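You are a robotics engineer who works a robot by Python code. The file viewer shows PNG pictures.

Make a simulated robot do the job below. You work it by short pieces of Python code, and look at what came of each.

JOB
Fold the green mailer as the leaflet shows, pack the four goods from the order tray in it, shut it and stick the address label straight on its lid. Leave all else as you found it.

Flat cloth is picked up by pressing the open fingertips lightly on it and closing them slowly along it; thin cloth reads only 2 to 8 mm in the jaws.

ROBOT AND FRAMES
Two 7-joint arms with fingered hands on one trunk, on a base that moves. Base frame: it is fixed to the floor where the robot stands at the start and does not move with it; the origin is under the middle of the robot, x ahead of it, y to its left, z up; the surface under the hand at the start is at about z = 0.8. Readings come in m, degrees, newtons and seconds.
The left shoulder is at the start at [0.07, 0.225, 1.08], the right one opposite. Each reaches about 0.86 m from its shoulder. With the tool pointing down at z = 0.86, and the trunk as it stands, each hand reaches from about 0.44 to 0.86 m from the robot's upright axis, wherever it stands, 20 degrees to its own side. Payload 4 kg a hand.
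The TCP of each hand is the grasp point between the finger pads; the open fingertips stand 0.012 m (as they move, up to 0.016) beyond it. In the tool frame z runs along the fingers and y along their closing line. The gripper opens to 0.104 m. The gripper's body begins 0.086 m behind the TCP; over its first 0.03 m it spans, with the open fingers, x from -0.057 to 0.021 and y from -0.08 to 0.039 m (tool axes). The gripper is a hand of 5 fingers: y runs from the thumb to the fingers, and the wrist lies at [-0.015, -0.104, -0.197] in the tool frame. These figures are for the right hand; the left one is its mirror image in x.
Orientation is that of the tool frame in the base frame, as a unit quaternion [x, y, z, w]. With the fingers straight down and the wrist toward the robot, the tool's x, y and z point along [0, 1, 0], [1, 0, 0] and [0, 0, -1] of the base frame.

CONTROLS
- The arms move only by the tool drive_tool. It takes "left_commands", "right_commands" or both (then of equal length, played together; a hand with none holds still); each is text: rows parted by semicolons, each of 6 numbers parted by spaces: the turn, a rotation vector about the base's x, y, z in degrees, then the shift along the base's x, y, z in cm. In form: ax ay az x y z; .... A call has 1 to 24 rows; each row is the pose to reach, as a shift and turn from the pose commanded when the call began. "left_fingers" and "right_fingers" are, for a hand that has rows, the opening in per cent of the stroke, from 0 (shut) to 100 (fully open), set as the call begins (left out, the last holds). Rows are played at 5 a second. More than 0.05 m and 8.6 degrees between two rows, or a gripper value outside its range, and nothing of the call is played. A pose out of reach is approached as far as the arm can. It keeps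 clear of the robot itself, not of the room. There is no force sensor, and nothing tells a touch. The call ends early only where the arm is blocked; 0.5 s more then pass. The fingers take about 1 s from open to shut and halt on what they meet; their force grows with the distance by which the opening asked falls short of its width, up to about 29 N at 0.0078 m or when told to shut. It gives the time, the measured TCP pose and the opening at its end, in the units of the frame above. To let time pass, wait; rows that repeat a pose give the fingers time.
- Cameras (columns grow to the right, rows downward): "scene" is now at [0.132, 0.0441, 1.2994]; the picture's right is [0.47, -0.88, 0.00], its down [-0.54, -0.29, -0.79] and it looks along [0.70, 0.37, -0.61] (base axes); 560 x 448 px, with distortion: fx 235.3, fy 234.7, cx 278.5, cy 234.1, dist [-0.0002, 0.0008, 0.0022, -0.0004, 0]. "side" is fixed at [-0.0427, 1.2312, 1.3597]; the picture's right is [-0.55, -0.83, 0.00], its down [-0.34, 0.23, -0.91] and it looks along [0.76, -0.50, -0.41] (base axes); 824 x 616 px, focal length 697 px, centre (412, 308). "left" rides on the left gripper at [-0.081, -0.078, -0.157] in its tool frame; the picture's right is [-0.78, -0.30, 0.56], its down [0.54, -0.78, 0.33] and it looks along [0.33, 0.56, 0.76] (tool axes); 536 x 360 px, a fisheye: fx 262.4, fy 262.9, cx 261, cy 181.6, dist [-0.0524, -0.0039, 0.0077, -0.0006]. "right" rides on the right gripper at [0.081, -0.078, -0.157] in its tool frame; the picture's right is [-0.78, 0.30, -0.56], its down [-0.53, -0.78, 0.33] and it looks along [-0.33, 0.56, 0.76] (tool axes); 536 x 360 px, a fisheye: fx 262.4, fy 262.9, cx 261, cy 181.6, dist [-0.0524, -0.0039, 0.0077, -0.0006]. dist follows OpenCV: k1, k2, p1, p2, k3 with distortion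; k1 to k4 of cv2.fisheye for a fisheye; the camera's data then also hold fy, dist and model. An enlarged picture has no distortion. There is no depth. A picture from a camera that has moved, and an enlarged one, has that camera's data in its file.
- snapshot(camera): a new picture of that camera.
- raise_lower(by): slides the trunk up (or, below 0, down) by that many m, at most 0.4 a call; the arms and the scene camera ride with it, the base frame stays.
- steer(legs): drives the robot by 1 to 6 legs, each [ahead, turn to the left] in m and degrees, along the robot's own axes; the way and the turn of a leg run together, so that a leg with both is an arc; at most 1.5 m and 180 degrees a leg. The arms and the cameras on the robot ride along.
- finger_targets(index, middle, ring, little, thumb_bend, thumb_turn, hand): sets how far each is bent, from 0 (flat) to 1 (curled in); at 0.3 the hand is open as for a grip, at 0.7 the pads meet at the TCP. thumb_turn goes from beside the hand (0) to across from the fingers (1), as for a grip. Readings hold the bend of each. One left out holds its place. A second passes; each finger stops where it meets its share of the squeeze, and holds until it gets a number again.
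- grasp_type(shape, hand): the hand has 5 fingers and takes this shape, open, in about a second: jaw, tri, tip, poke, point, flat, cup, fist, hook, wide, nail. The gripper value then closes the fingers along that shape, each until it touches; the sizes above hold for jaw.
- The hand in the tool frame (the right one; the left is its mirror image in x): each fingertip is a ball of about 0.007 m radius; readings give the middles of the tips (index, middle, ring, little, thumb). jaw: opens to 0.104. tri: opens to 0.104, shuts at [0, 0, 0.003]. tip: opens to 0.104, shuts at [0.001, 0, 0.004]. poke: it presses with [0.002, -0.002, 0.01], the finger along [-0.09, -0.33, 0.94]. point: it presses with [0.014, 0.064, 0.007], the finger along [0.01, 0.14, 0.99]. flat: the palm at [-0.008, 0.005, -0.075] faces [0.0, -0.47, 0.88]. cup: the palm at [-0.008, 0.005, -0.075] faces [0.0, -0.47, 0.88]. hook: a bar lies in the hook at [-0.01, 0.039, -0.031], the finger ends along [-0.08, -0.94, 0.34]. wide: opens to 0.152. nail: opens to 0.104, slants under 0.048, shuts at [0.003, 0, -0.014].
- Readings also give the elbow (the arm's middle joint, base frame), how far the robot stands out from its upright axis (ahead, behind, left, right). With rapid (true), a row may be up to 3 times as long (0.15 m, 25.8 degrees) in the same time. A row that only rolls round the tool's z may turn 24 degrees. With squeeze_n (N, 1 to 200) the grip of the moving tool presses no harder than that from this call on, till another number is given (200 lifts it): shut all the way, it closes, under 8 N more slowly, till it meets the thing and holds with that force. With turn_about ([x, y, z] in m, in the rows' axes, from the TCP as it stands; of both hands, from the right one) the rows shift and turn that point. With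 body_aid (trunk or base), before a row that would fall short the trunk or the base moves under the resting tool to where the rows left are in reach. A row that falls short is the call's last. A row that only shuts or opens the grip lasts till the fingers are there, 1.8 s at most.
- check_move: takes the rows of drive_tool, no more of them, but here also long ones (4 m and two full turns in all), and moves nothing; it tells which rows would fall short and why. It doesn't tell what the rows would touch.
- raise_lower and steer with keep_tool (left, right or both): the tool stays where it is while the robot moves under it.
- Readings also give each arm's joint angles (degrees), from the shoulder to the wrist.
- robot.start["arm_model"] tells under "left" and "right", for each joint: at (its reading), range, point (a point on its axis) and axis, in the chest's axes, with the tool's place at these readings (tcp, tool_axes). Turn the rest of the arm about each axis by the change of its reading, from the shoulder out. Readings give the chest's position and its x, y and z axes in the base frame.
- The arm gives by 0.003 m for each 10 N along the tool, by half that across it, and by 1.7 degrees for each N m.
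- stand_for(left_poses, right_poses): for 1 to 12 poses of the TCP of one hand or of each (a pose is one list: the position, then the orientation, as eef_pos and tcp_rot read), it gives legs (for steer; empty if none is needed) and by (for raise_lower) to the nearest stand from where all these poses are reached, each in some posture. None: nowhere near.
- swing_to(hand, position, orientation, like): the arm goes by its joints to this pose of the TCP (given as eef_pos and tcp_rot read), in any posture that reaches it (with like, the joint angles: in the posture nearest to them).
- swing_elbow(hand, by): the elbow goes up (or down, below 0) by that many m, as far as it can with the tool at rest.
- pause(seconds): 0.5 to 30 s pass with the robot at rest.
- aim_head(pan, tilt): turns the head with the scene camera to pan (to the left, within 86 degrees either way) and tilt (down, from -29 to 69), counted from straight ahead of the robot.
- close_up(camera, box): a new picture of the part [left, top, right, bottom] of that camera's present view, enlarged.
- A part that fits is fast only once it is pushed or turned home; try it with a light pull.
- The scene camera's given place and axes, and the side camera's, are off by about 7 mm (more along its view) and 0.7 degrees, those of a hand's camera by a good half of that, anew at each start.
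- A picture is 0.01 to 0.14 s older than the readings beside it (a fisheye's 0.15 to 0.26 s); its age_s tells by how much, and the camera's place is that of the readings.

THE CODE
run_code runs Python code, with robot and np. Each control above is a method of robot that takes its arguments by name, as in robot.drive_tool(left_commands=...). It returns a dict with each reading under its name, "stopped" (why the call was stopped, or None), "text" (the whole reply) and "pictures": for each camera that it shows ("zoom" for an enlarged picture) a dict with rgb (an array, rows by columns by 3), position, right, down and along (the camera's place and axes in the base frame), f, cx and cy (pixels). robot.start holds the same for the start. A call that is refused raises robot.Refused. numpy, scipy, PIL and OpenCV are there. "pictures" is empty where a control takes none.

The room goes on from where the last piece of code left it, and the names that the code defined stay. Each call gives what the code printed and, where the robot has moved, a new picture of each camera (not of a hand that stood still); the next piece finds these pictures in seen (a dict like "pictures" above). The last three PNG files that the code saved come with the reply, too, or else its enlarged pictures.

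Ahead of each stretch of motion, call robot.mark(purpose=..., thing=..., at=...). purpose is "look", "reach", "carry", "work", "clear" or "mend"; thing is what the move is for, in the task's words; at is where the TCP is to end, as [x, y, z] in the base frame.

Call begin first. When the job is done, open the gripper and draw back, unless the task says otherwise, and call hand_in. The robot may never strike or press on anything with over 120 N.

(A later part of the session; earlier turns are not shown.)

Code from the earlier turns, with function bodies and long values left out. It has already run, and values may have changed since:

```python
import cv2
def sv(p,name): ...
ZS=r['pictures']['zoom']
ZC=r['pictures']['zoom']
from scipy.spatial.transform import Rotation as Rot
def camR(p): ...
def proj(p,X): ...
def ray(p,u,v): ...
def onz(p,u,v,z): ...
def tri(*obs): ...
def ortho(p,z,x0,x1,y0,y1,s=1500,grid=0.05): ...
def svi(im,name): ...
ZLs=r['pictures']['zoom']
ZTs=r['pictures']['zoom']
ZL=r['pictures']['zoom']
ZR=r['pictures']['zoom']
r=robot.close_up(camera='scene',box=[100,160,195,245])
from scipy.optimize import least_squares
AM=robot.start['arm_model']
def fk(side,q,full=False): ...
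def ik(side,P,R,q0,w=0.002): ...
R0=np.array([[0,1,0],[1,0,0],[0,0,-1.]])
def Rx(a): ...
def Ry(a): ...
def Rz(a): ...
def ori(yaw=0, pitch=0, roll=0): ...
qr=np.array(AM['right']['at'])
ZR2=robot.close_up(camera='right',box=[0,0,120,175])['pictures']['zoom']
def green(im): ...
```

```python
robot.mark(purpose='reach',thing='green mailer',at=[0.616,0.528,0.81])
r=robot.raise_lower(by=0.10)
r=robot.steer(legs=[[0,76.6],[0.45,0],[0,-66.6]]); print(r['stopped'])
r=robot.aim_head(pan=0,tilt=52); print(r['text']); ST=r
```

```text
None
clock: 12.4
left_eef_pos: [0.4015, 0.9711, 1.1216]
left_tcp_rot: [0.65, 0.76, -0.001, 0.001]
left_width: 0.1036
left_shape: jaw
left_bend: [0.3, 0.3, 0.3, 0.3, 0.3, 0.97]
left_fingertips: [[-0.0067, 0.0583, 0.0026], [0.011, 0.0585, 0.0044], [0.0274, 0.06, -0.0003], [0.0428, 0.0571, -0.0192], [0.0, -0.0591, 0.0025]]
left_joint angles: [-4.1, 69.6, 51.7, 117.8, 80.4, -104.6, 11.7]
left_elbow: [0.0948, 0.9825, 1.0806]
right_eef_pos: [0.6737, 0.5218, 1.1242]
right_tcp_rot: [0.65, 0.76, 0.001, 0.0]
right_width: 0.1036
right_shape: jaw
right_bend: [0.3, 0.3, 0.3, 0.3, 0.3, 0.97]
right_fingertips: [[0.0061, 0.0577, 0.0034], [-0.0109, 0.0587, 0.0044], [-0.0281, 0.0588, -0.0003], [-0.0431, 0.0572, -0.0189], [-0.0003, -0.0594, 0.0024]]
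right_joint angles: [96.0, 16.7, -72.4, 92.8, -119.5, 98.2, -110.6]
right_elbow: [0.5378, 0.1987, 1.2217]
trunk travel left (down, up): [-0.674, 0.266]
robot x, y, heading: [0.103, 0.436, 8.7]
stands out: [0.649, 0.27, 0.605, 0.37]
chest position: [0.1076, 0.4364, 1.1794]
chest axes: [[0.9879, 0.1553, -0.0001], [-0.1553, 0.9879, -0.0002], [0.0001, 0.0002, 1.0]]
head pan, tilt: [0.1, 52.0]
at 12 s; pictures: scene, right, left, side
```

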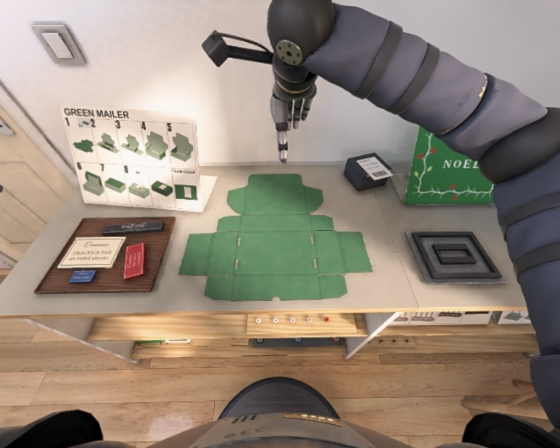

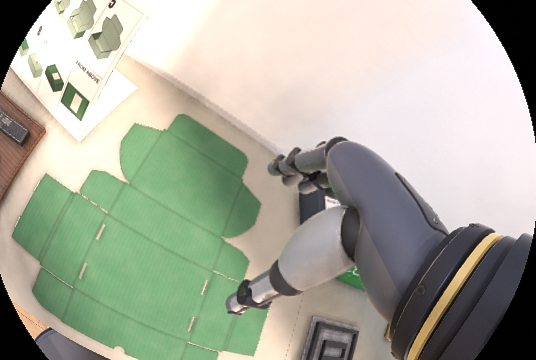

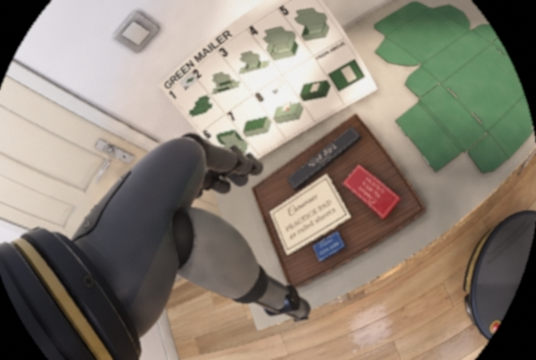

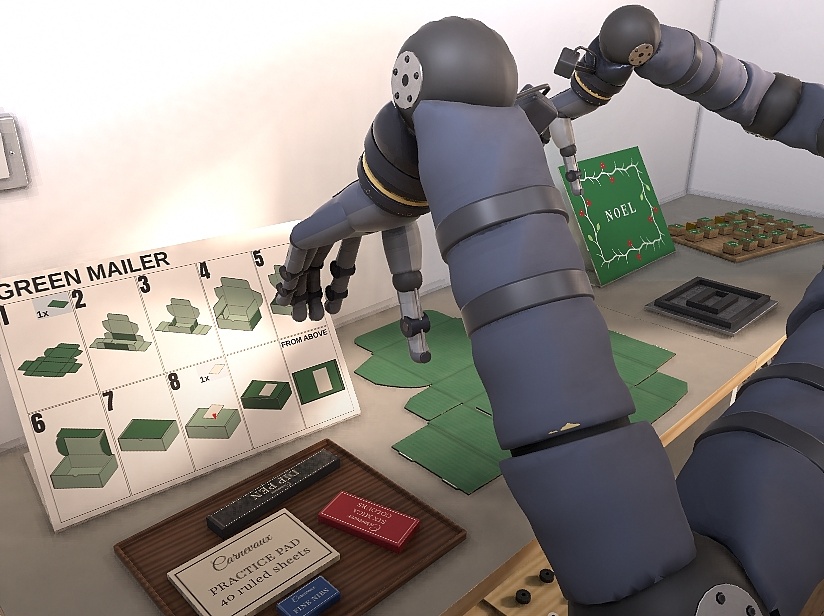

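```python
def zoom(cam,box):
    p=robot.close_up(camera=cam,box=[int(b) for b in box])['pictures']['zoom']; p=dict(p); p['cam']=cam; return p
for p,c in ((ZS,'side'),(ZC,'scene'),(ZL,'left'),(ZR2,'right'),(ZR,'right'),(ZLs,'side'),(ZTs,'side')): p['cam']=c
C1=zoom('scene',[170,165,385,310]); R1=zoom('right',[5,105,275,360]); L1=zoom('left',[365,0,536,180])
TS=zoom('scene',[30,205,185,305]); TL=zoom('left',[245,105,435,295]); LS=zoom('scene',[325,135,415,205]); LF=zoom('scene',[55,100,215,220])
C1a=zoom('scene',[170,205,290,305]); C1b=zoom('scene',[265,205,385,305]); C1c=zoom('scene',[215,165,335,250])
R1a=zoom('right',[5,165,135,330]); R1b=zoom('right',[110,105,270,260]); R1c=zoom('right',[130,235,275,360])
YAW=10.0; BC=np.array([0.616,0.528]); ZT=0.795
def B(u,v,z=0.):
    c,s=np.cos(np.radians(YAW)),np.sin(np.radians(YAW))
    return np.array([BC[0]+c*u-s*v,BC[1]+s*u+c*v,ZT+z])
def toB(X):
    c,s=np.cos(np.radians(YAW)),np.sin(np.radians(YAW)); d=np.array(X)[...,:2]-BC
    return np.stack([c*d[...,0]+s*d[...,1],-s*d[...,0]+c*d[...,1],np.array(X)[...,2]-ZT],-1)
def Bs(P):
    P=np.atleast_2d(np.array(P,float)); c,s=np.cos(np.radians(YAW)),np.sin(np.radians(YAW))
    return np.stack([BC[0]+c*P[:,0]-s*P[:,1],BC[1]+s*P[:,0]+c*P[:,1],ZT+P[:,2]],1)
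def orthoB(p,z,u0,u1,v0,v1,s=1500,grid=0.05):
    H=int(round((u1-u0)*s)); W=int(round((v1-v0)*s))
    us=u1-(np.arange(H)+.5)/s; vs=v1-(np.arange(W)+.5)/s
    U,V=np.meshgrid(us,vs,indexing='ij')
    uv=proj(p,Bs(np.stack([U.ravel(),V.ravel(),np.full(U.size,z)],1))).astype(np.float32)
    im=np.ascontiguousarray(cv2.remap(p['rgb'],uv[:,0].reshape(H,W),uv[:,1].reshape(H,W),cv2.INTER_CUBIC))
    if grid:
        for x in np.arange(np.ceil(u0/grid)*grid,u1,grid):
            r=int((u1-x)*s); cv2.putText(im,'%.2f'%x,(2,r+4),0,0.4,(255,255,0),1)
            for y in np.arange(np.ceil(v0/grid)*grid,v1,grid): cv2.circle(im,(int((v1-y)*s),r),1,(255,255,0),-1)
        for y in np.arange(np.ceil(v0/grid)*grid,v1,grid):
            cv2.putText(im,'%.2f'%y,(int((v1-y)*s)-14,12),0,0.4,(255,255,0),1)
    return im
svi(orthoB(C1,0,-0.2,0.4,-0.3,0.3,s=2000),'a.png'); svi(orthoB(R1,0,-0.2,0.4,-0.3,0.3,s=2000),'b.png'); sv(LF,'c.png')
```

```text
at 12 s; pictures: a.png, b.png, c.png
```

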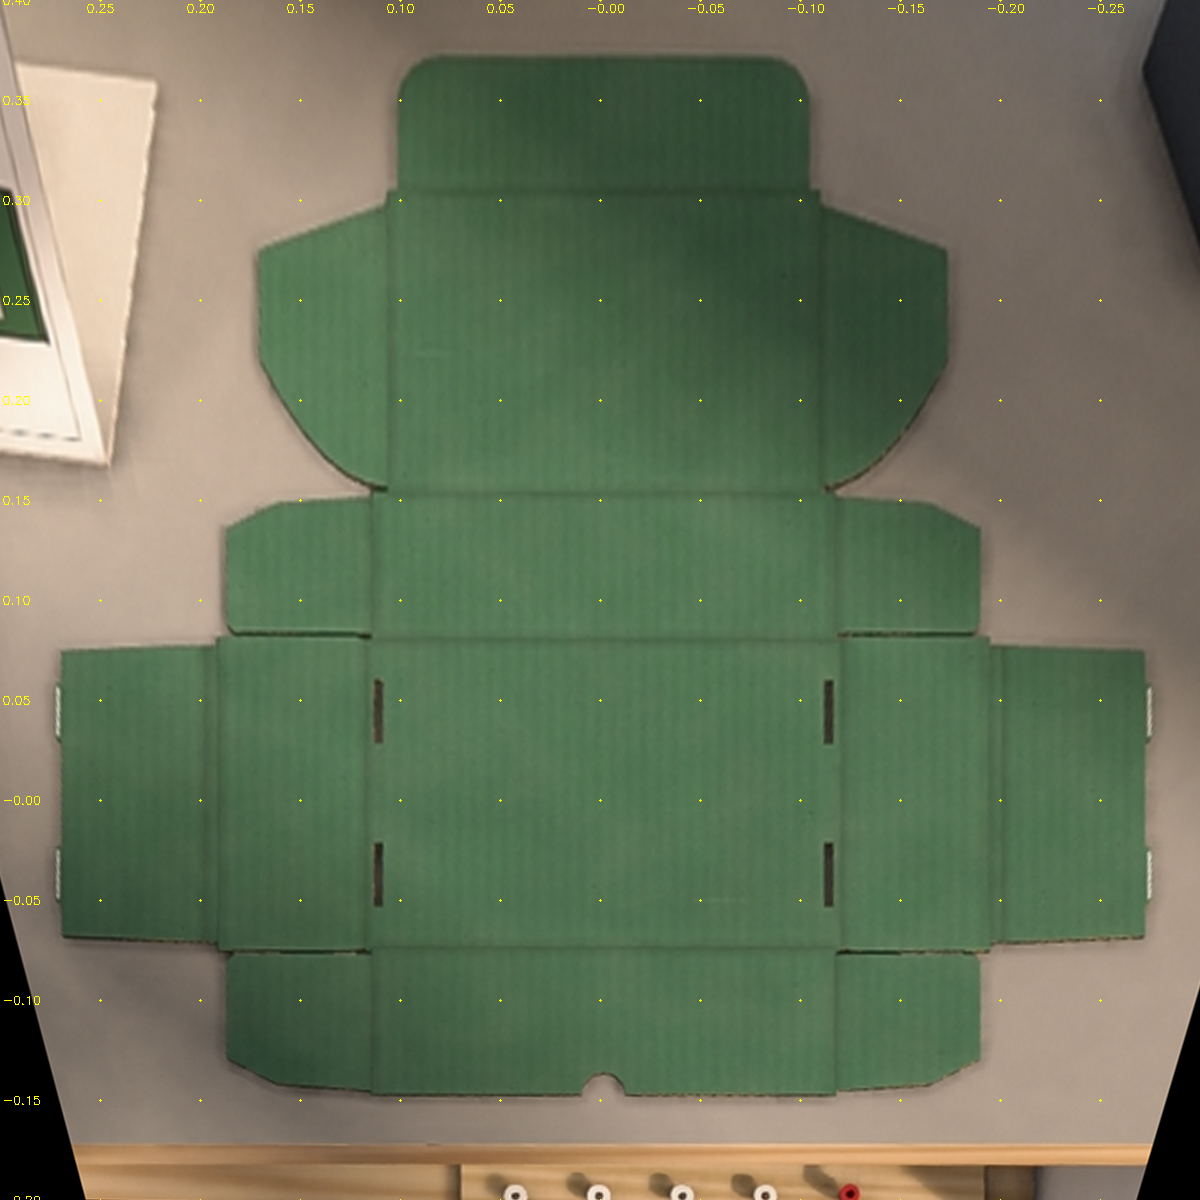

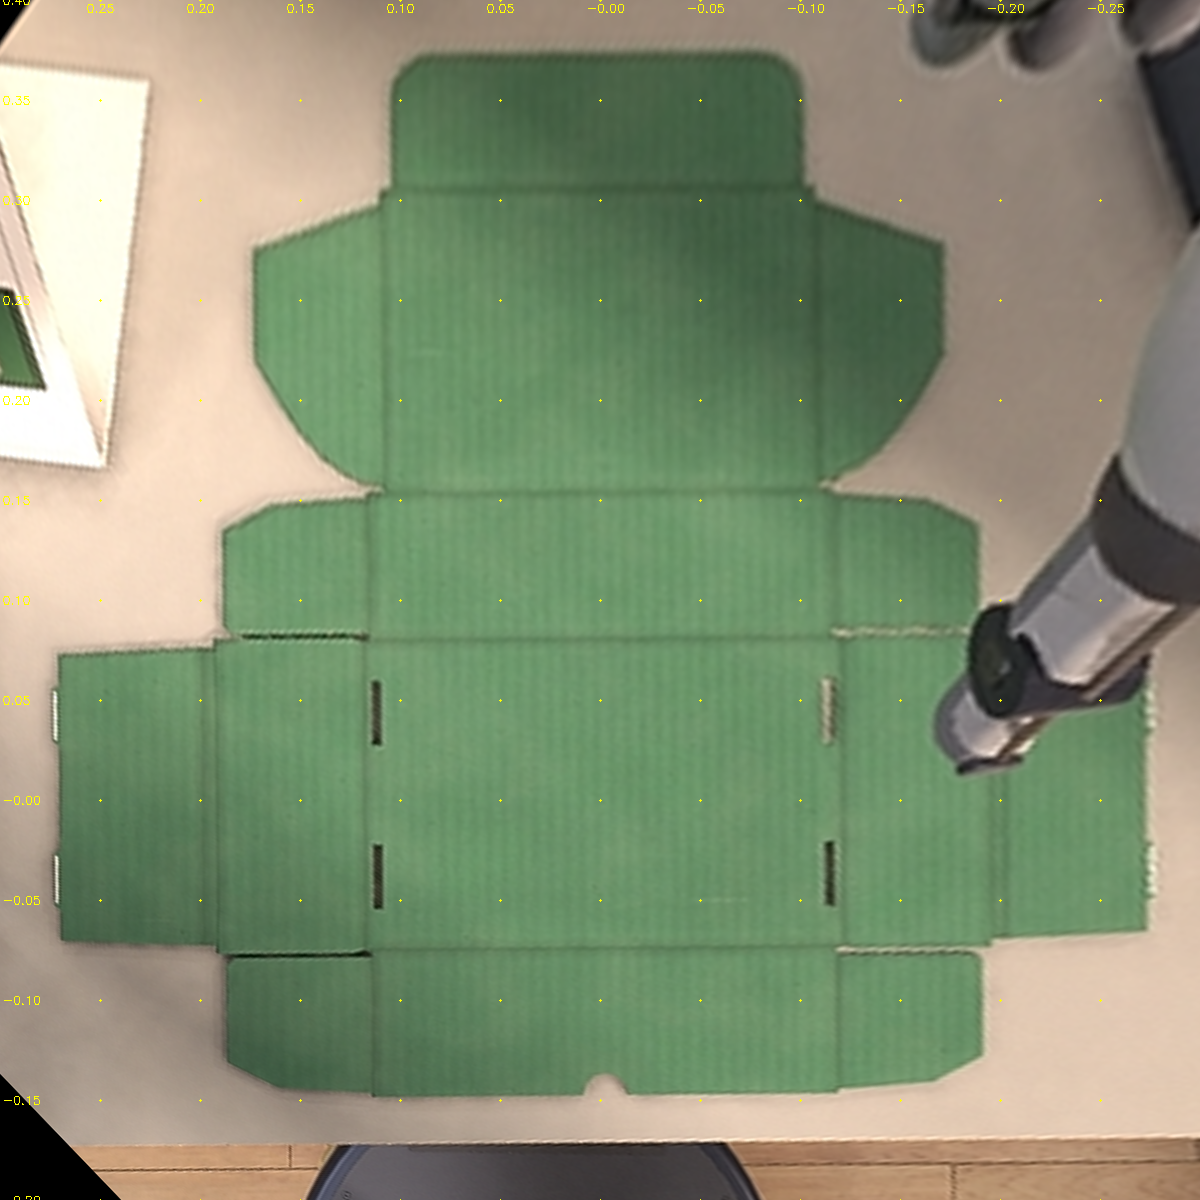

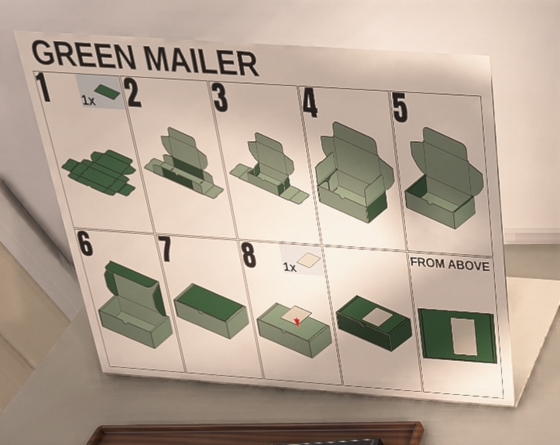

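```python
BC=B(0.0035,-0.002)[:2]
def mir(P): return [(u,-v) for u,v in P]
PAN={'floor':[(-.077,.119),(.077,.119),(.077,-.119),(-.077,-.119)],
'front':[(-.077,.116),(-.151,.116),(-.151,.0105),(-.144,.008),(-.140,0),(-.144,-.008),(-.151,-.0105),(-.151,-.116),(-.077,-.116)],
'back':[(.077,.116),(.150,.116),(.150,-.116),(.077,-.116)],
'lid':[(.150,.1085),(.301,.1085),(.301,-.1085),(.150,-.1085)],
'tuck':[(.301,.1025),(.350,.1025),(.362,.098),(.368,.085),(.368,-.085),(.362,-.098),(.350,-.1025),(.301,-.1025)],
'earFL':[(-.0805,.116),(-.0805,.184),(-.084,.188),(-.133,.188),(-.146,.162),(-.149,.116)],
'earBL':[(.0805,.116),(.0805,.184),(.084,.188),(.133,.188),(.145,.162),(.148,.116)],
'dustL':[(.153,.1085),(.154,.115),(.168,.137),(.19,.155),(.217,.172),(.272,.172),(.294,.1085)],
'outL':[(-.078,.119),(-.078,.193),(.078,.193),(.078,.119)],
'stripL':[(-.0745,.193),(-.0745,.2005),(.0745,.2005),(.0745,.193)],
'inL':[(-.0745,.2005),(-.072,.271),(.072,.271),(.0745,.2005)]}
for k in ['earFL','earBL','dustL','outL','stripL','inL']: PAN[k[:-1]+'R']=mir(PAN[k])
SLOTS=[[(a*.025,b*.1105),(a*.056,b*.1105),(a*.056,b*.1145),(a*.025,b*.1145)] for a in(1,-1) for b in (1,-1)]
S_=2000; U0,U1,V0,V1=-0.2,0.42,-0.32,0.32
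def px(P): P=np.array(P); return np.stack([(V1-P[...,1])*S_-.5,(U1-P[...,0])*S_-.5],-1)
mask=np.zeros((int(round((U1-U0)*S_)),int(round((V1-V0)*S_))),np.uint8)
for k,P in PAN.items(): cv2.fillPoly(mask,[np.round(px(P)*16).astype(np.int32)],255,cv2.LINE_AA,4)
for P in SLOTS: cv2.fillPoly(mask,[np.round(px(P)*16).astype(np.int32)],0,cv2.LINE_AA,4)
maskf=cv2.GaussianBlur(mask.astype(np.float32)/255,(0,0),2)
KP=[(-.145,0)]+[(u,s*v) for s in(1,-1) for u,v in [(.04,.1125),(-.04,.1125),(.072,.271),(-.072,.271),(-.078,.19),(.078,.19),(-.135,.18),(.135,.18),(.272,.172),(.3,.105),(.362,.098),(.153,.125)]]
def match(p,hw=36,sr=36,thr=0.8):
    im=orthoB(p,0,U0,U1,V0,V1,s=S_,grid=0); g=cv2.GaussianBlur(green(im),(0,0),1.5); out=[]
    for i,k in enumerate(KP):
        c=np.round(px(k)).astype(int); T=maskf[c[1]-hw:c[1]+hw+1,c[0]-hw:c[0]+hw+1]
        y0,x0=c[1]-hw-sr,c[0]-hw-sr
        if y0<0 or x0<0: continue
        W=g[y0:c[1]+hw+sr+1,x0:c[0]+hw+sr+1]
        m=cv2.matchTemplate(W,T,cv2.TM_CCOEFF_NORMED); _,mx,_,l=cv2.minMaxLoc(m)
        if mx<thr or min(l)<1 or l[0]>=m.shape[1]-1 or l[1]>=m.shape[0]-1: continue
        if (im[y0+l[1]:y0+l[1]+2*hw,x0+l[0]:x0+l[0]+2*hw].sum(2)==0).mean()>0.01: continue
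        d=np.array(l)-sr
        X=B(k[0]-d[1]/S_,k[1]-d[0]/S_,0); out.append((i,proj(p,X)[0],mx,d))
    return out
PICS={'ZS':ZS,'ZC':ZC,'ZL':ZL,'ZR2':ZR2,'C1':C1,'R1':R1,'L1':L1,'C1a':C1a,'C1b':C1b,'C1c':C1c,'R1a':R1a,'R1b':R1b,'R1c':R1c}
OBS=[]
for n,p in PICS.items():
    o=match(p); print(n,len(o),[(i,tuple(int(a) for a in d)) for i,_,_,d in o])
    OBS+=[(p,i,uv) for i,uv,_,_ in o]
```

```text
ZS 22 [(0, (-15, -6)), (1, (-21, 3)), (2, (-18, -1)), (3, (-17, 8)), (4, (-13, 0)), (5, (-16, 2)), (6, (-22, 5)), (7, (-13, -2)), (8, (-21, 6)), (9, (-24, 10)), (10, (-31, 10)), (11, (-28, 11)), (15, (-26, 0)), (16, (-21, -8)), (17, (-18, -5)), (18, (-26, 1)), (19, (-17, -7)), (20, (-27, 1)), (21, (-32, 6)), (22, (-33, 6)), (23, (-34, 10)), (24, (-24, 2))]
ZC 25 [(0, (-8, -13)), (1, (-10, -12)), (2, (-10, -12)), (3, (-9, -9)), (4, (-9, -12)), (5, (-10, -11)), (6, (-8, -9)), (7, (-9, -12)), (8, (-8, -11)), (9, (-8, -11)), (10, (-7, -10)), (11, (-7, -12)), (12, (-10, -10)), (13, (-8, -9)), (14, (-7, -8)), (15, (-7, -7)), (16, (-7, -12)), (17, (-5, -8)), (18, (-5, -7)), (19, (-6, -10)), (20, (-6, -9)), (21, (-7, -9)), (22, (-6, -10)), (23, (-8, -10)), (24, (2, -9))]
ZL 16 [(0, (1, 11)), (2, (-2, 13)), (10, (2, 10)), (11, (3, 8)), (13, (5, 10)), (14, (6, 14)), (15, (9, 11)), (16, (10, 10)), (17, (8, 13)), (18, (7, 11)), (19, (8, 13)), (20, (7, 9)), (21, (5, 7)), (22, (5, 7)), (23, (4, 7)), (24, (10, 9))]
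ZR2 13 [(10, (-19, 2)), (11, (-20, 0)), (13, (-11, 2)), (14, (-9, 3)), (15, (-9, 1)), (16, (-7, -1)), (17, (-5, 3)), (18, (-7, 4)), (20, (-10, 1)), (21, (-13, -1)), (22, (-12, -1)), (23, (-18, -2)), (24, (-4, 1))]
C1 25 [(0, (-1, -3)), (1, (-1, 1)), (2, (-2, 0)), (3, (0, 3)), (4, (0, -1)), (5, (-1, 0)), (6, (-1, 3)), (7, (0, -1)), (8, (0, 1)), (9, (0, 2)), (10, (0, 1)), (11, (1, 1)), (12, (-4, 1)), (13, (0, -2)), (14, (0, 3)), (15, (-1, 3)), (16, (-1, -2)), (17, (0, 0)), (18, (-1, 3)), (19, (0, -2)), (20, (-1, 1)), (21, (-2, 2)), (22, (-1, 1)), (23, (-2, 2)), (24, (1, 1))]
R1 20 [(0, (2, -2)), (3, (-3, 6)), (4, (-1, 2)), (5, (-2, 0)), (6, (-4, 4)), (7, (0, 2)), (8, (-4, 2)), (9, (-6, 2)), (10, (-7, 0)), (11, (-7, -1)), (12, (-6, 1)), (13, (-1, -3)), (16, (0, -7)), (17, (1, -4)), (19, (2, -4)), (20, (-3, -3)), (21, (-6, -3)), (22, (-7, -4)), (23, (-8, -3)), (24, (-4, -3))]
L1 17 [(1, (15, 15)), (2, (15, 16)), (3, (14, 17)), (5, (13, 15)), (6, (14, 16)), (8, (15, 14)), (9, (16, 12)), (10, (15, 10)), (11, (17, 10)), (12, (14, 12)), (13, (21, 13)), (18, (23, 15)), (20, (23, 13)), (21, (21, 11)), (22, (19, 11)), (23, (19, 10)), (24, (21, 12))]
C1a 10 [(0, (-1, -2)), (1, (-1, 0)), (2, (-1, 1)), (3, (1, 3)), (4, (1, -1)), (5, (-1, 1)), (6, (0, 3)), (7, (0, 0)), (8, (0, 1)), (12, (-2, 2))]
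C1b 10 [(0, (-1, -2)), (13, (0, 0)), (14, (0, 2)), (15, (-1, 4)), (16, (-1, -1)), (17, (0, 0)), (18, (0, 3)), (19, (0, -1)), (20, (0, 2)), (24, (2, 2))]
C1c 12 [(1, (0, 1)), (8, (0, 1)), (9, (1, 2)), (10, (0, 1)), (11, (1, 1)), (12, (-3, 1)), (13, (0, 1)), (20, (0, 2)), (21, (-1, 2)), (22, (0, 1)), (23, (-1, 2)), (24, (3, 1))]
R1a 17 [(0, (2, -2)), (1, (-3, 4)), (2, (-1, 1)), (3, (-2, 6)), (4, (-1, 2)), (5, (-1, 1)), (6, (-3, 6)), (7, (0, 2)), (8, (-3, 2)), (12, (-7, 1)), (16, (0, -7)), (17, (1, -6)), (19, (2, -4)), (20, (-3, -3)), (21, (-5, -3)), (22, (-6, -4)), (24, (-3, -3))]
R1b 9 [(9, (-5, 1)), (10, (-6, -1)), (11, (-6, -2)), (12, (-6, 1)), (20, (0, -3)), (21, (-3, -4)), (22, (-4, -5)), (23, (-5, -4)), (24, (1, -3))]
R1c 5 [(13, (0, -4)), (14, (1, 0)), (16, (3, -6)), (17, (3, -3)), (20, (0, -3))]
at 12 s; pictures: none, as the robot has not moved
```

```python
CAMS=['scene','side','left','right']
CORR={c:np.zeros(6) for c in CAMS}
def fix(p,corr=None,cam=None):
    c=(corr or CORR)[cam or p['cam']]; R=camR(p); q=dict(p)
    u,_,vt=np.linalg.svd(R); R=u@vt
    q['position']=np.array(p['position'])+c[:3]@R
    R2=Rot.from_rotvec(c[3:]).as_matrix()@R
    q['right'],q['down'],q['along']=R2; return q
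EXTRA=[]  # (pic, X, uv, sigma_m)
KPa=np.array(KP)
def solve():
    groups={}
    for p,i,uv in OBS: groups.setdefault(id(p),(p,[],[])); groups[id(p)][1].append(i); groups[id(p)][2].append(uv)
    def un(x): return {c:x[6*i:6*i+6] for i,c in enumerate(CAMS)}
    def f(x):
        co=un(x); bx,by,bz,yaw,su,sv_=x[24:]; c,s=np.cos(yaw),np.sin(yaw); res=[]
        for p,I,UV in groups.values():
            k=KPa[I]*[su,sv_]; X=np.stack([bx+c*k[:,0]-s*k[:,1],by+s*k[:,0]+c*k[:,1],np.full(len(I),bz)],1)
            q=fix(p,co); d=np.linalg.norm(X-q['position'],axis=1)
            res.append(((proj(q,X)-np.array(UV))/p['f']*d[:,None]/0.001).ravel())
        for p,X,uv,sg in EXTRA:
            q=fix(p,co); res.append((proj(q,X)[0]-uv)/p['f']*np.linalg.norm(X-q['position'])/sg)
        for cn in CAMS:
            k=1 if cn in('scene','side') else 0.55
            res.append(co[cn][:3]/(np.array([.004,.004,.006])*k)); res.append(co[cn][3:]/(np.radians(.45)*k))
        res.append([(bz-ZPRI[0])/ZPRI[1]])
        return np.concatenate(res)
    s=least_squares(f,np.r_[np.zeros(24),BC,ZT,np.radians(YAW),1,1],loss='soft_l1',x_scale=0.01)
    cov=np.linalg.inv(s.jac.T@s.jac)
    print('rms',np.sqrt(np.mean(s.fun**2)),'blank',s.x[24:27],np.degrees(s.x[27]),s.x[28:],'sd',np.sqrt(np.diag(cov))[24:28])
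    co=un(s.x)
    for c in CAMS: print(c,(co[c][:3]*1000).round(1),np.degrees(co[c][3:]).round(2))
    return co,s.x[24:]
ZPRI=(0.8,0.02)
CORR,bp=solve()
def Rq(q): return Rot.from_quat(q).as_matrix()
def tips(st,side): return np.array(st[side+'_eef_pos'])+np.array(st[side+'_fingertips'])@Rq(st[side+'_tcp_rot']).T
def drawballs(p,Xs,rad=0.007,col=(255,255,0),im=None):
    im=p['rgb'].copy() if im is None else im
    for X in Xs:
        d=X-p['position']; L=np.linalg.norm(d); d=d/L
        if d@p['along']<0.1: continue
        a=np.cross(d,[0.3,0.2,1]); a/=np.linalg.norm(a); b=np.cross(d,a); t=np.linspace(0,6.283,40)
        uv=proj(p,X+rad*(np.cos(t)[:,None]*a+np.sin(t)[:,None]*b))
        cv2.polylines(im,[np.round(uv*16).astype(np.int32)],True,col,1,cv2.LINE_AA,4)
    return im
FR=zoom('right',[215,130,345,330]); FL=zoom('left',[195,130,325,330]); FS=zoom('side',[270,250,445,375]); FC=zoom('scene',[255,95,335,170])
svi(np.hstack([drawballs(fix(FR),tips(ST,'right')),drawballs(fix(FL),tips(ST,'left'))]),'a.png')
svi(drawballs(fix(FS),tips(ST,'left')),'b.png'); svi(drawballs(fix(FC),tips(ST,'right')),'c.png')
```

```text
rms 0.9537647367237736 blank [0.6149 0.5306 0.8017] 10.08299873445591 [0.9935 0.997 ] sd [0.0008 0.0013 0.002  0.0007]
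scene [-3.4 -1.7 -6. ] [0.07 0.1  0.09]
side [ 1.4 -2.  -3.5] [-0.3  -0.31 -0.32]
left [-6.7  0.1  4.6] [-0.01  0.19  0.04]
right [-1.9 -1.5 -6.2] [ 0.34 -0.08 -0.21]
at 12 s; pictures: a.png, b.png, c.png
```

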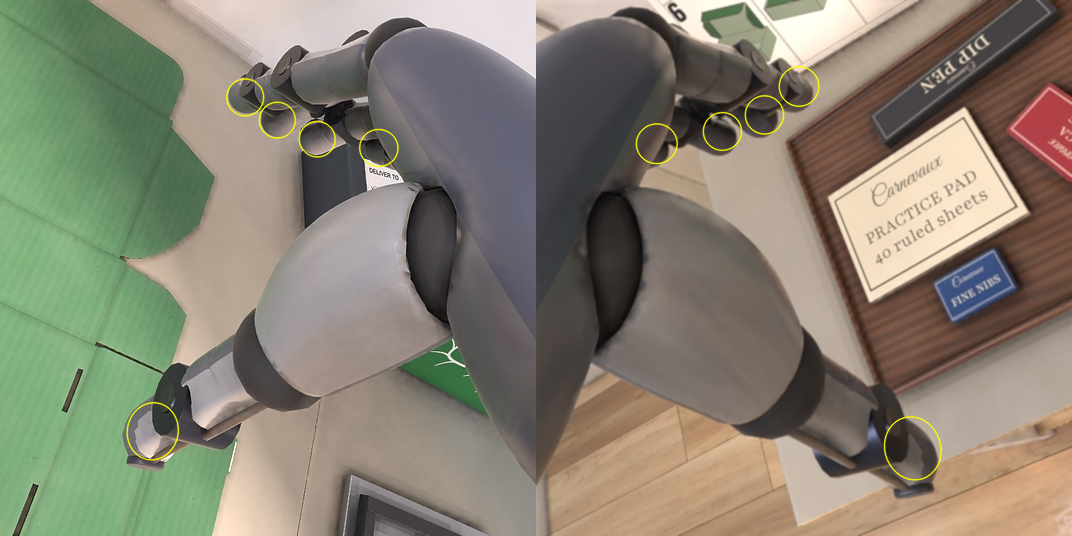

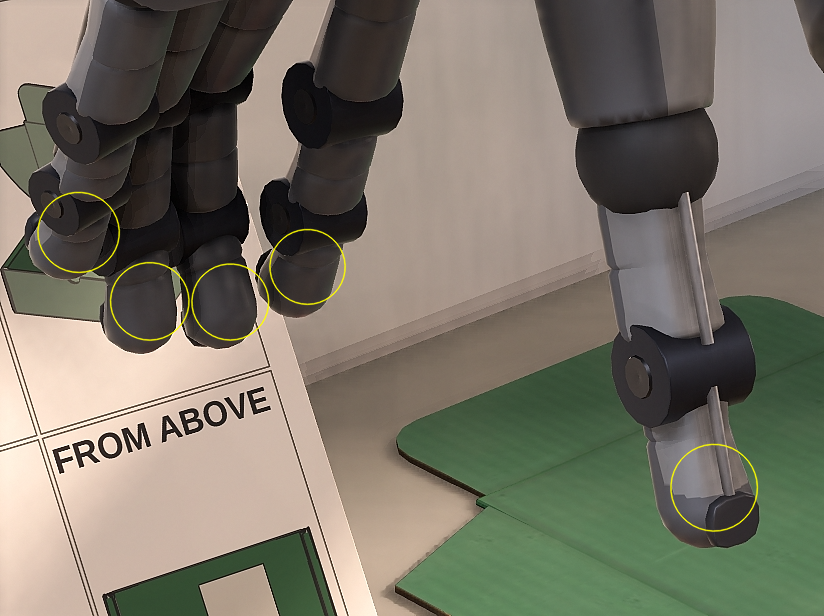

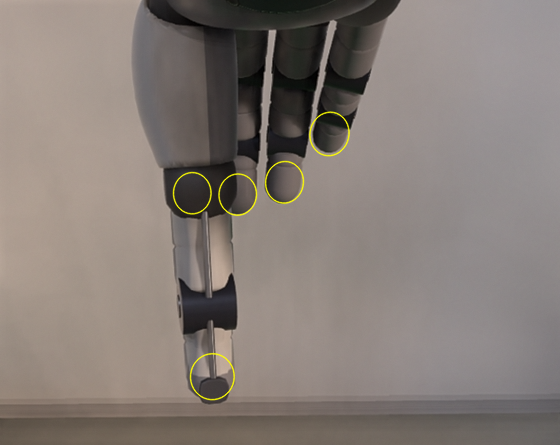

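```python
tl=tips(ST,'left'); tr=tips(ST,'right')
EXTRA=[(FS,tl[4],np.array([706,500.]),.0007),(FS,tl[1],np.array([222,312.]),.001),(FS,tl[2],np.array([143,315.]),.001),(FS,tl[0],np.array([299,280.]),.001),
(FC,tr[4],np.array([210,380.]),.0007),(FC,tr[2],np.array([286,183.]),.001),(FC,tr[3],np.array([332,134.]),.001),
(FR,tr[4],np.array([150,433.]),.0005),(FR,tr[0],np.array([246,96.]),.0005),(FR,tr[2],np.array([317,140.]),.0005),
(FL,tl[4],np.array([375,452.]),.0005),(FL,tl[0],np.array([259,85.]),.0005),(FL,tl[2],np.array([186,135.]),.0005)]
CORR,bp=solve()
BC=bp[:2].copy(); YAW=np.degrees(bp[3]); ZT=bp[2]
CH=dict(p=np.array(ST['chest position']),R=np.array(ST['chest axes']).T)
def setch(st):
    CH['p']=np.array(st['chest position']); u,_,vt=np.linalg.svd(np.array(st['chest axes']).T); CH['R']=u@vt
setch(ST)
def ikw(side,P,R,q0): return ik(side,CH['R'].T@(P-CH['p']),CH['R'].T@R,np.array(q0,float))
JAWO=np.array([[0.006,0.059,0.003],[-0.011,0.059,0.004],[-0.028,0.06,0],[-0.043,0.057,-0.019],[0,-0.06,0.002]])
JAWS=np.array([[0.006,0.007,0.004],[-0.011,0.007,0.004],[-0.027,0.008,0],[-0.042,0.01,-0.012],[0,-0.008,0.003]])
MCP=np.array([[0.011,0.028,-0.072],[-0.011,0.03,-0.074],[-0.030,0.028,-0.074],[-0.047,0.022,-0.076]])
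def jawtips(pc):
    a=pc/100; T=JAWS+(JAWO-JAWS)*a; T[:,2]+=0.005*4*a*(1-a); return T
def handcaps(side,P,R,T=JAWO,q=None):
    m=np.array([1 if side=='right' else -1,1,1.]); W=np.array([-0.015,-0.104,-0.197]); a=np.array([0,.6,.8]); C=[]
    C.append(('wrist',W,W,0.046)); C.append(('flange',W+a*.04,W+a*.055,0.042))
    for x in(0.003,-0.035): C.append(('palm',np.array([x,-0.045,-0.122]),np.array([x,0.016,-0.084]),0.019))
    for i in range(4):
        d=T[i]-MCP[i]; L=np.linalg.norm(d); n=np.array([0,d[2],-d[1]])/L; Lf=[0.087,0.09,0.086,0.072][i]
        b=0.5*np.sqrt(max(Lf**2-L**2,0))*0.9; mid=MCP[i]+d*.5+n*b
        C.append(('f%da'%i,MCP[i],mid,0.010)); C.append(('f%db'%i,mid,T[i],0.008))
    tb=np.array([0.002,-0.036,-0.10]); d=T[4]-tb; L=np.linalg.norm(d); n=np.array([0,-d[2],d[1]])/L
    mid=tb+d*.5+n*0.45*np.sqrt(max(0.107**2-L**2,0))
    C.append(('tha',tb,mid*.75+tb*.25,0.017)); C.append(('thb',mid,T[4],0.009))
    cam=np.array([0.081,-0.078,-0.157]); cb=cam-np.array([-0.33,0.56,0.76])*0.016
    C.append(('cam',cb,cb,0.026)); C.append(('bar',W+a*.05,cb,0.012))
    out=[(n,P+R@(A*m),P+R@(Bb*m),r) for n,A,Bb,r in C]
    if q is not None:
        pts=fk(side,q,True)[2]@CH['R'].T+CH['p']
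        out.append(('fore',pts[3],pts[3]*.2+pts[5]*.8,0.055)); out.append(('upper',pts[1],pts[3],0.065))
    return out
def stcaps(st,side):
    m=np.array([1 if side=='right' else -1,1,1.])
    return handcaps(side,np.array(st[side+'_eef_pos']),Rq(st[side+'_tcp_rot']),np.array(st[side+'_fingertips'])*m,st[side+'_joint angles'])
def drawcaps(p,caps,im=None,col=(255,255,0)):
    im=p['rgb'].copy() if im is None else im
    for n,A,Bb,r in caps:
        pts=[]
        for X in(A,Bb):
            d=X-p['position']; d=d/np.linalg.norm(d)
            if d@p['along']<0.2: break
            a=np.cross(d,[0.3,0.2,1]); a/=np.linalg.norm(a); b=np.cross(d,a); t=np.linspace(0,6.283,24)
            pts.append(proj(p,X+r*(np.cos(t)[:,None]*a+np.sin(t)[:,None]*b)))
        else:
            h=cv2.convexHull(np.vstack(pts).astype(np.float32)); cv2.polylines(im,[np.round(h*16).astype(np.int32)],True,col,1,cv2.LINE_AA,4)
    return im
p=zoom('side',[250,0,720,380]); svi(drawcaps(fix(p),stcaps(ST,'left')+stcaps(ST,'right')),'a.png')
p=zoom('scene',[190,0,420,180]); svi(drawcaps(fix(p),stcaps(ST,'right')),'b.png')
```

```text
rms 0.9635602562383195 blank [0.6156 0.5303 0.8015] 10.091943654999325 [0.9934 0.9969] sd [0.0004 0.0003 0.0005 0.0006]
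scene [-3.5 -2.6 -5.5] [0.11 0.06 0.12]
side [ 3.7 -5.1 -3.7] [-0.17 -0.19 -0.39]
left [-6.5 -0.6  5.1] [-0.    0.19  0.04]
right [-1.6 -1.8 -5.5] [ 0.34 -0.08 -0.21]
at 12 s; pictures: a.png, b.png
```

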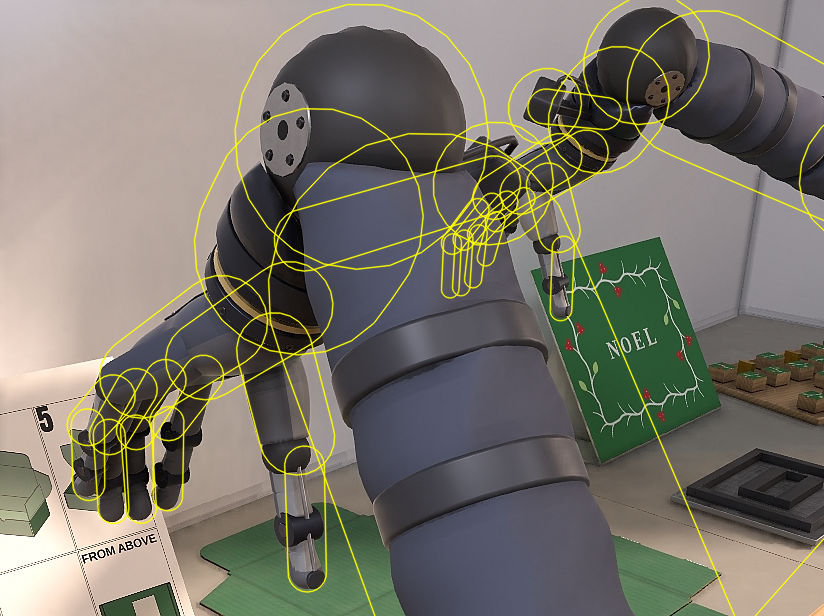

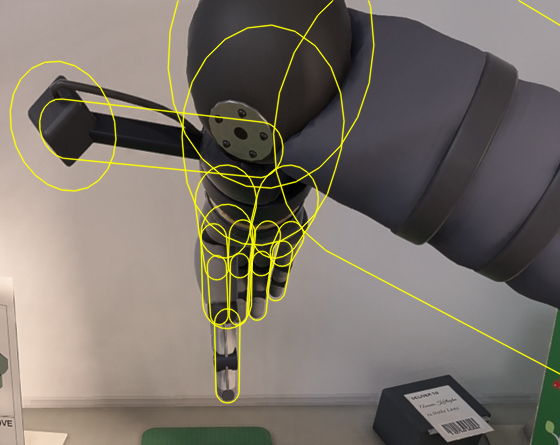

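```python
from scipy.spatial.transform import Slerp
import inspect
_hc=handcaps
RAD={'wrist':.038,'flange':.036,'cam':.021,'bar':.010,'fore':.048,'upper':.056}
def handcaps(side,P,R,T=JAWO,q=None): return [(n,A,b,RAD.get(n,r)) for n,A,b,r in _hc(side,P,R,T,q)]
def O(yaw=0,pitch=0,roll=0): return Rz(YAW)@ori(yaw,pitch,roll)
def mx(side): return np.array([1 if side=='right' else -1,1,1.])
def at(X,R,pt=(0,0,0),side='right'):  # TCP pose that puts tool point pt (right-hand coords) at X
    return (np.array(X)-R@(np.array(pt)*mx(side)),R)
CMD={}
def sync(st,sides=('left','right')):
    for s in sides: CMD[s]=(np.array(st[s+'_eef_pos']),Rq(st[s+'_tcp_rot']))
sync(ST)
def ang(R1,R2): return np.degrees(np.linalg.norm(Rot.from_matrix(R1@R2.T).as_rotvec()))
def lerp(a,b,t): return (a[0]+(b[0]-a[0])*t, Rot.from_rotvec(Rot.from_matrix(b[1]@a[1].T).as_rotvec()*t).as_matrix()@a[1])
def seg(a,b,ds=0.035,da=7.5,n=None):
    n=n or max(1,int(np.ceil(max(np.linalg.norm(b[0]-a[0])/ds,ang(a[1],b[1])/da))))
    return [lerp(a,b,(i+1)/n) for i in range(n)]
def via(a,pts,ds=0.035,da=7.5):
    out=[]
    for b in pts: out+=seg(a,b,ds,da); a=b
    return out
def smooth(a,pts,ds=0.04,da=7.8,n=None):
    # rounded path through/near waypoints (quadratic B-spline like), evenly spaced rows
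    W=[a]+list(pts); D=[W[0]]
    for i in range(1,len(W)-1):
        p0=lerp(W[i-1],W[i],.5 if i>1 else .4); p2=lerp(W[i],W[i+1],.5 if i<len(W)-2 else .6)
        D+=seg(D[-1],p0,n=10); D+=[lerp(lerp(p0,W[i],t),lerp(W[i],p2,t),t) for t in np.linspace(0,1,21)[1:]]
    D+=seg(D[-1],W[-1],n=10)
    c=np.r_[0,np.cumsum([max(np.linalg.norm(D[i+1][0]-D[i][0])/ds,ang(D[i+1][1],D[i][1])/da)+1e-9 for i in range(len(D)-1)])]
    n=max(n or 1,int(np.ceil(c[-1]))); out=[]
    for s in np.linspace(0,c[-1],n+1)[1:]:
        i=min(np.searchsorted(c,s,side='right')-1,len(D)-2); out.append(lerp(D[i],D[i+1],(s-c[i])/(c[i+1]-c[i])))
    return out
def rows(side,poses,base=None):
    P0,R0_=base or CMD[side]
    return '; '.join(' '.join('%.3f'%x for x in np.r_[np.degrees(Rot.from_matrix(R@R0_.T).as_rotvec()),(P-P0)*100]) for P,R in poses)
def brief(st,sides=('left','right')):
    for s in sides:
        P=np.array(st[s+'_eef_pos']); R=Rq(st[s+'_tcp_rot'])
        print(s,'B',toB(P),'err mm',((toB(P)-toB(CMD[s][0]))*1000).round(1),'ang %.1f'%ang(R,CMD[s][1]),'w',st[s+'_width'],'q',np.round(st[s+'_joint angles']).astype(int),'bend',st[s+'_bend'])
def play(left=None,right=None,lf=None,rf=None,quiet=False,**kw):
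    global ST
    n=max(len(left or []),len(right or [])); H={}
    for s,p in(('left',left),('right',right)):
        if p: H[s]=list(p)+[p[-1]]*(n-len(p))
    k=int(np.ceil(n/24)); m=int(np.ceil(n/k))
    for i in range(0,n,m):
        a=dict(kw)
        for s in H: a[s+'_commands']=rows(s,H[s][i:i+m])
        if i==0:
            if lf is not None: a['left_fingers']=lf
            if rf is not None: a['right_fingers']=rf
        ST=robot.drive_tool(**a); setch(ST)
        for s in H: CMD[s]=H[s][i:i+m][-1]
        if ST['stopped']:
            print('STOPPED',ST['stopped']); brief(ST,H); sync(ST,H); return False
    if not quiet: brief(ST,H)
    return True
def chk(left=None,right=None):
    a={}
    n=max(len(left or []),len(right or []))
    for s,p in(('left',left),('right',right)):
        if p:
            p=list(p)+[p[-1]]*(n-len(p))
            if n>24: p=[p[i] for i in np.round(np.linspace(0,n-1,24)).astype(int)]
            a[s+'_commands']=rows(s,p)
    print(robot.check_move(**a)['text'])
# mailer model
TREE={'floor':(None,None,None),'front':('floor',(-.077,0),(0,1)),'back':('floor',(.077,0),(0,-1)),'lid':('back',(.150,0),(0,-1)),'tuck':('lid',(.301,0),(0,-1))}
for s,n in((1,'L'),(-1,'R')):
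    TREE.update({'earF'+n:('front',(0,s*.116),(s,0)),'earB'+n:('back',(0,s*.116),(s,0)),'dust'+n:('lid',(0,s*.1085),(s,0)),'out'+n:('floor',(0,s*.119),(s,0)),'strip'+n:('out'+n,(0,s*.193),(s,0)),'in'+n:('strip'+n,(0,s*.2005),(s,0))})
SC=np.array([0.9945,0.997,1])
def ptf(k,A):
    par,o,ax=TREE[k]
    if par is None: return np.eye(3),np.zeros(3)
    R,t=ptf(par,A); Ri=Rot.from_rotvec(np.radians(A.get(k,0))*np.array([ax[0],ax[1],0.])).as_matrix(); o=np.array([o[0],o[1],-0.0015])*SC
    return R@Ri,R@(o-Ri@o)+t
def ppt(k,A,u,v,z=0.):
    R,t=ptf(k,A); return R@(np.array([u,v,z])*SC)+t
def panel(k,A,z=0.):
    R,t=ptf(k,A); P=np.array(PAN[k]); return (np.c_[P,np.full(len(P),z)]*SC)@R.T+t
def drawbox(p,A,im=None,col=(255,0,255),keys=None):
    im=p['rgb'].copy() if im is None else im
    for k in keys or PAN:
        P=panel(k,A,-0.0015); P=np.vstack([np.linspace(P[i],P[(i+1)%len(P)],5)[:-1] for i in range(len(P))]); X=Bs(P)
        if ((X-p['position'])@p['along']).min()<0.02: continue
        cv2.polylines(im,[np.round(proj(p,X)*16).astype(np.int32)],True,col,1,cv2.LINE_AA,4)
    return im
def capsamp(c): n,A,b,r=c; return np.linspace(A,b,max(2,int(np.linalg.norm(b-A)/0.006)+1))
def capcap(C1,C2):
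    best=(9,)
    for a in C1:
        X=capsamp(a)
        for b in C2:
            d=np.linalg.norm(X[:,None]-capsamp(b)[None],axis=2).min()-a[3]-b[3]
            if d<best[0]: best=(round(d,3),a[0],b[0])
    return best
def polyd(P,X):
    P=np.array(P); Q=np.roll(P,-1,0); E=Q-P
    t=np.clip(((X[:,None]-P)*E).sum(2)/(E*E).sum(1),0,1); d=np.linalg.norm(X[:,None]-(P+t[...,None]*E),axis=2).min(1)
    c=((P[:,1]>X[:,None,1])!=(Q[:,1]>X[:,None,1]))&(X[:,None,0]<E[:,0]*(X[:,None,1]-P[:,1])/np.where(E[:,1]==0,1e-12,E[:,1])+P[:,0])
    return np.where(c.sum(1)%2==1,0,d)
def capbox(C,A,thr=0.004,skip=()):
    out={}
    S=[toB(capsamp(c)) for c in C]; X=np.vstack(S); rr=np.concatenate([np.full(len(s),c[3]) for s,c in zip(S,C)]); nm=np.concatenate([[c[0]]*len(s) for s,c in zip(S,C)])
    for k in PAN:
        if k in skip: continue
        R,t=ptf(k,A); L=(X-t)@R; d=np.hypot(polyd(np.array(PAN[k])*SC[:2],L[:,:2]),np.maximum(np.abs(L[:,2]+.0015)-.0015,0))-rr
        i=d.argmin()
        if d[i]<thr: out[k]=(str(nm[i]),round(d[i]*1000,1))
    d=np.where(X[:,0]+rr>-0.176,X[:,2]+0.003-rr,1); i=d.argmin()
    if d[i]<thr: out['table']=(str(nm[i]),round(d[i]*1000,1))
    return out
QR0=np.array([20,20,-30,100,10,-70,0.]); QL=np.array(ST['left_joint angles'])
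HL=at(B(0.005,0.045,0.0135),O(-55,0),side='left'); qL,e,a=ikw('left',*HL,QL); print(qL.round(),e,a)
CL=handcaps('left',*HL,jawtips(60),qL)
TH=np.array([0,-0.012,-0.012]); TN=jawtips(0).copy(); TN[4]=TH; TN[:4]=JAWO[:4]
for yaw in(15,30):
  for th,pit in((0,25),(45,25),(90,15),(125,10)):
    X=B(*(ppt('front',{'front':th},-.151,-.025)+[-.006,0,0.006]))
    pr=at(X,O(yaw,pit),TH); q,e,a=ikw('right',*pr,QR0); C=handcaps('right',*pr,TN,q)
    print(yaw,th,q.round(),round(e,2),capcap(C,CL),capbox(C,{'front':th}),capbox(CL,{'front':th}))
```

```text
[ 30.  21. -36. 100.  44. -75. -13.] 0.0022796894434047193 0.003663169074583092
15 0 [-22.   6. -37. 128. -31. -48.  24.] 0.0 (np.float64(0.089), 'f0b', 'thb') {'front': ('thb', np.float64(-0.5)), 'table': ('thb', np.float64(0.0))} {'floor': ('f1b', np.float64(-3.3)), 'table': ('f1b', np.float64(-0.3))}
15 45 [-12.   7. -40. 133. -26. -61.  23.] 0.0 (np.float64(0.061), 'f0b', 'palm') {'front': ('thb', np.float64(-0.5))} {'floor': ('f1b', np.float64(-3.3)), 'table': ('f1b', np.float64(-0.3))}
15 90 [  6.   3. -37. 127. -12. -81.  20.] 0.0 (np.float64(0.012), 'f0b', 'f0a') {'front': ('thb', np.float64(-2.3))} {'floor': ('f1b', np.float64(-3.3)), 'table': ('f1b', np.float64(-0.3))}
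15 125 [ 14.   2. -35. 117.  -6. -83.  20.] 0.0 (np.float64(-0.008), 'f0b', 'f0a') {'front': ('thb', np.float64(-3.4))} {'floor': ('f1b', np.float64(-3.3)), 'table': ('f1b', np.float64(-0.3))}
30 0 [-17.  15. -35. 129.  -7. -45.  10.] 0.0 (np.float64(0.084), 'f0b', 'thb') {'front': ('thb', np.float64(-0.5)), 'table': ('thb', np.float64(0.0))} {'floor': ('f1b', np.float64(-3.3)), 'table': ('f1b', np.float64(-0.3))}
30 45 [ -8.  15. -36. 134.  -4. -57.  11.] 0.0 (np.float64(0.058), 'f0b', 'tha') {'front': ('thb', np.float64(-0.5))} {'floor': ('f1b', np.float64(-3.3)), 'table': ('f1b', np.float64(-0.3))}
30 90 [ 10.  10. -35. 127.   7. -77.  11.] 0.0 (np.float64(0.011), 'f1b', 'f0a') {'front': ('thb', np.float64(-2.3))} {'floor': ('f1b', np.float64(-3.3)), 'table': ('f1b', np.float64(-0.3))}
30 125 [ 17.   8. -34. 117.  11. -79.   9.] 0.0 (np.float64(-0.015), 'f0b', 'f0a') {'front': ('thb', np.float64(-3.4))} {'floor': ('f1b', np.float64(-3.3)), 'table': ('f1b', np.float64(-0.3))}
at 12 s; pictures: none, as the robot has not moved
```

```python
def quat(R): return [float(x) for x in Rot.from_matrix(R).as_quat()]
def fl(X): return [round(float(x),4) for x in X]
pre=at(B(-0.172,-0.035,0.075),O(10,25),TH); q,e,a=ikw('right',*pre,QR0); print(q.round(),e)
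robot.mark(purpose='reach',thing='front wall of the green mailer',at=fl(pre[0]))
ST=robot.swing_to(hand='right',position=fl(pre[0]),orientation=quat(pre[1]),like=fl(q)); CMD['right']=pre; print(ST['stopped']); brief(ST)
ST=robot.grasp_type(shape='nail',hand='right'); print(ST['right_fingertips'],ST['right_bend'])
HL=at(B(0.015,0.06,0.0135),O(-55,0),side='left')
up=(HL[0]+[0,0,0.012],HL[1]); up2=(B(0.0,0.12,0.14),HL[1])
Lp=smooth(CMD['left'],[up2,up]); Rp=seg(CMD['right'],at(B(-0.170,-0.035,0.025),O(10,25),TH),n=8)
chk(Lp,Rp)
robot.mark(purpose='reach',thing='floor of the green mailer',at=fl(up[0]))
play(Lp,Rp,lf=60,rf=25); print(ST['right_fingertips'],ST['left_fingertips'])
```

```text
[-17.   8. -46. 139. -38. -66.  29.] 0.0008909390984215306
Traceback (most recent call last):
  File "code15", line 6, in <module>
    ST=robot.swing_to(hand='right',position=fl(pre[0]),orientation=quat(pre[1]),like=fl(q)); CMD['right']=pre; print(ST['stopped']); brief(ST)
Refused: it found no way there; nothing moved
at 12 s; pictures: scene, side
```

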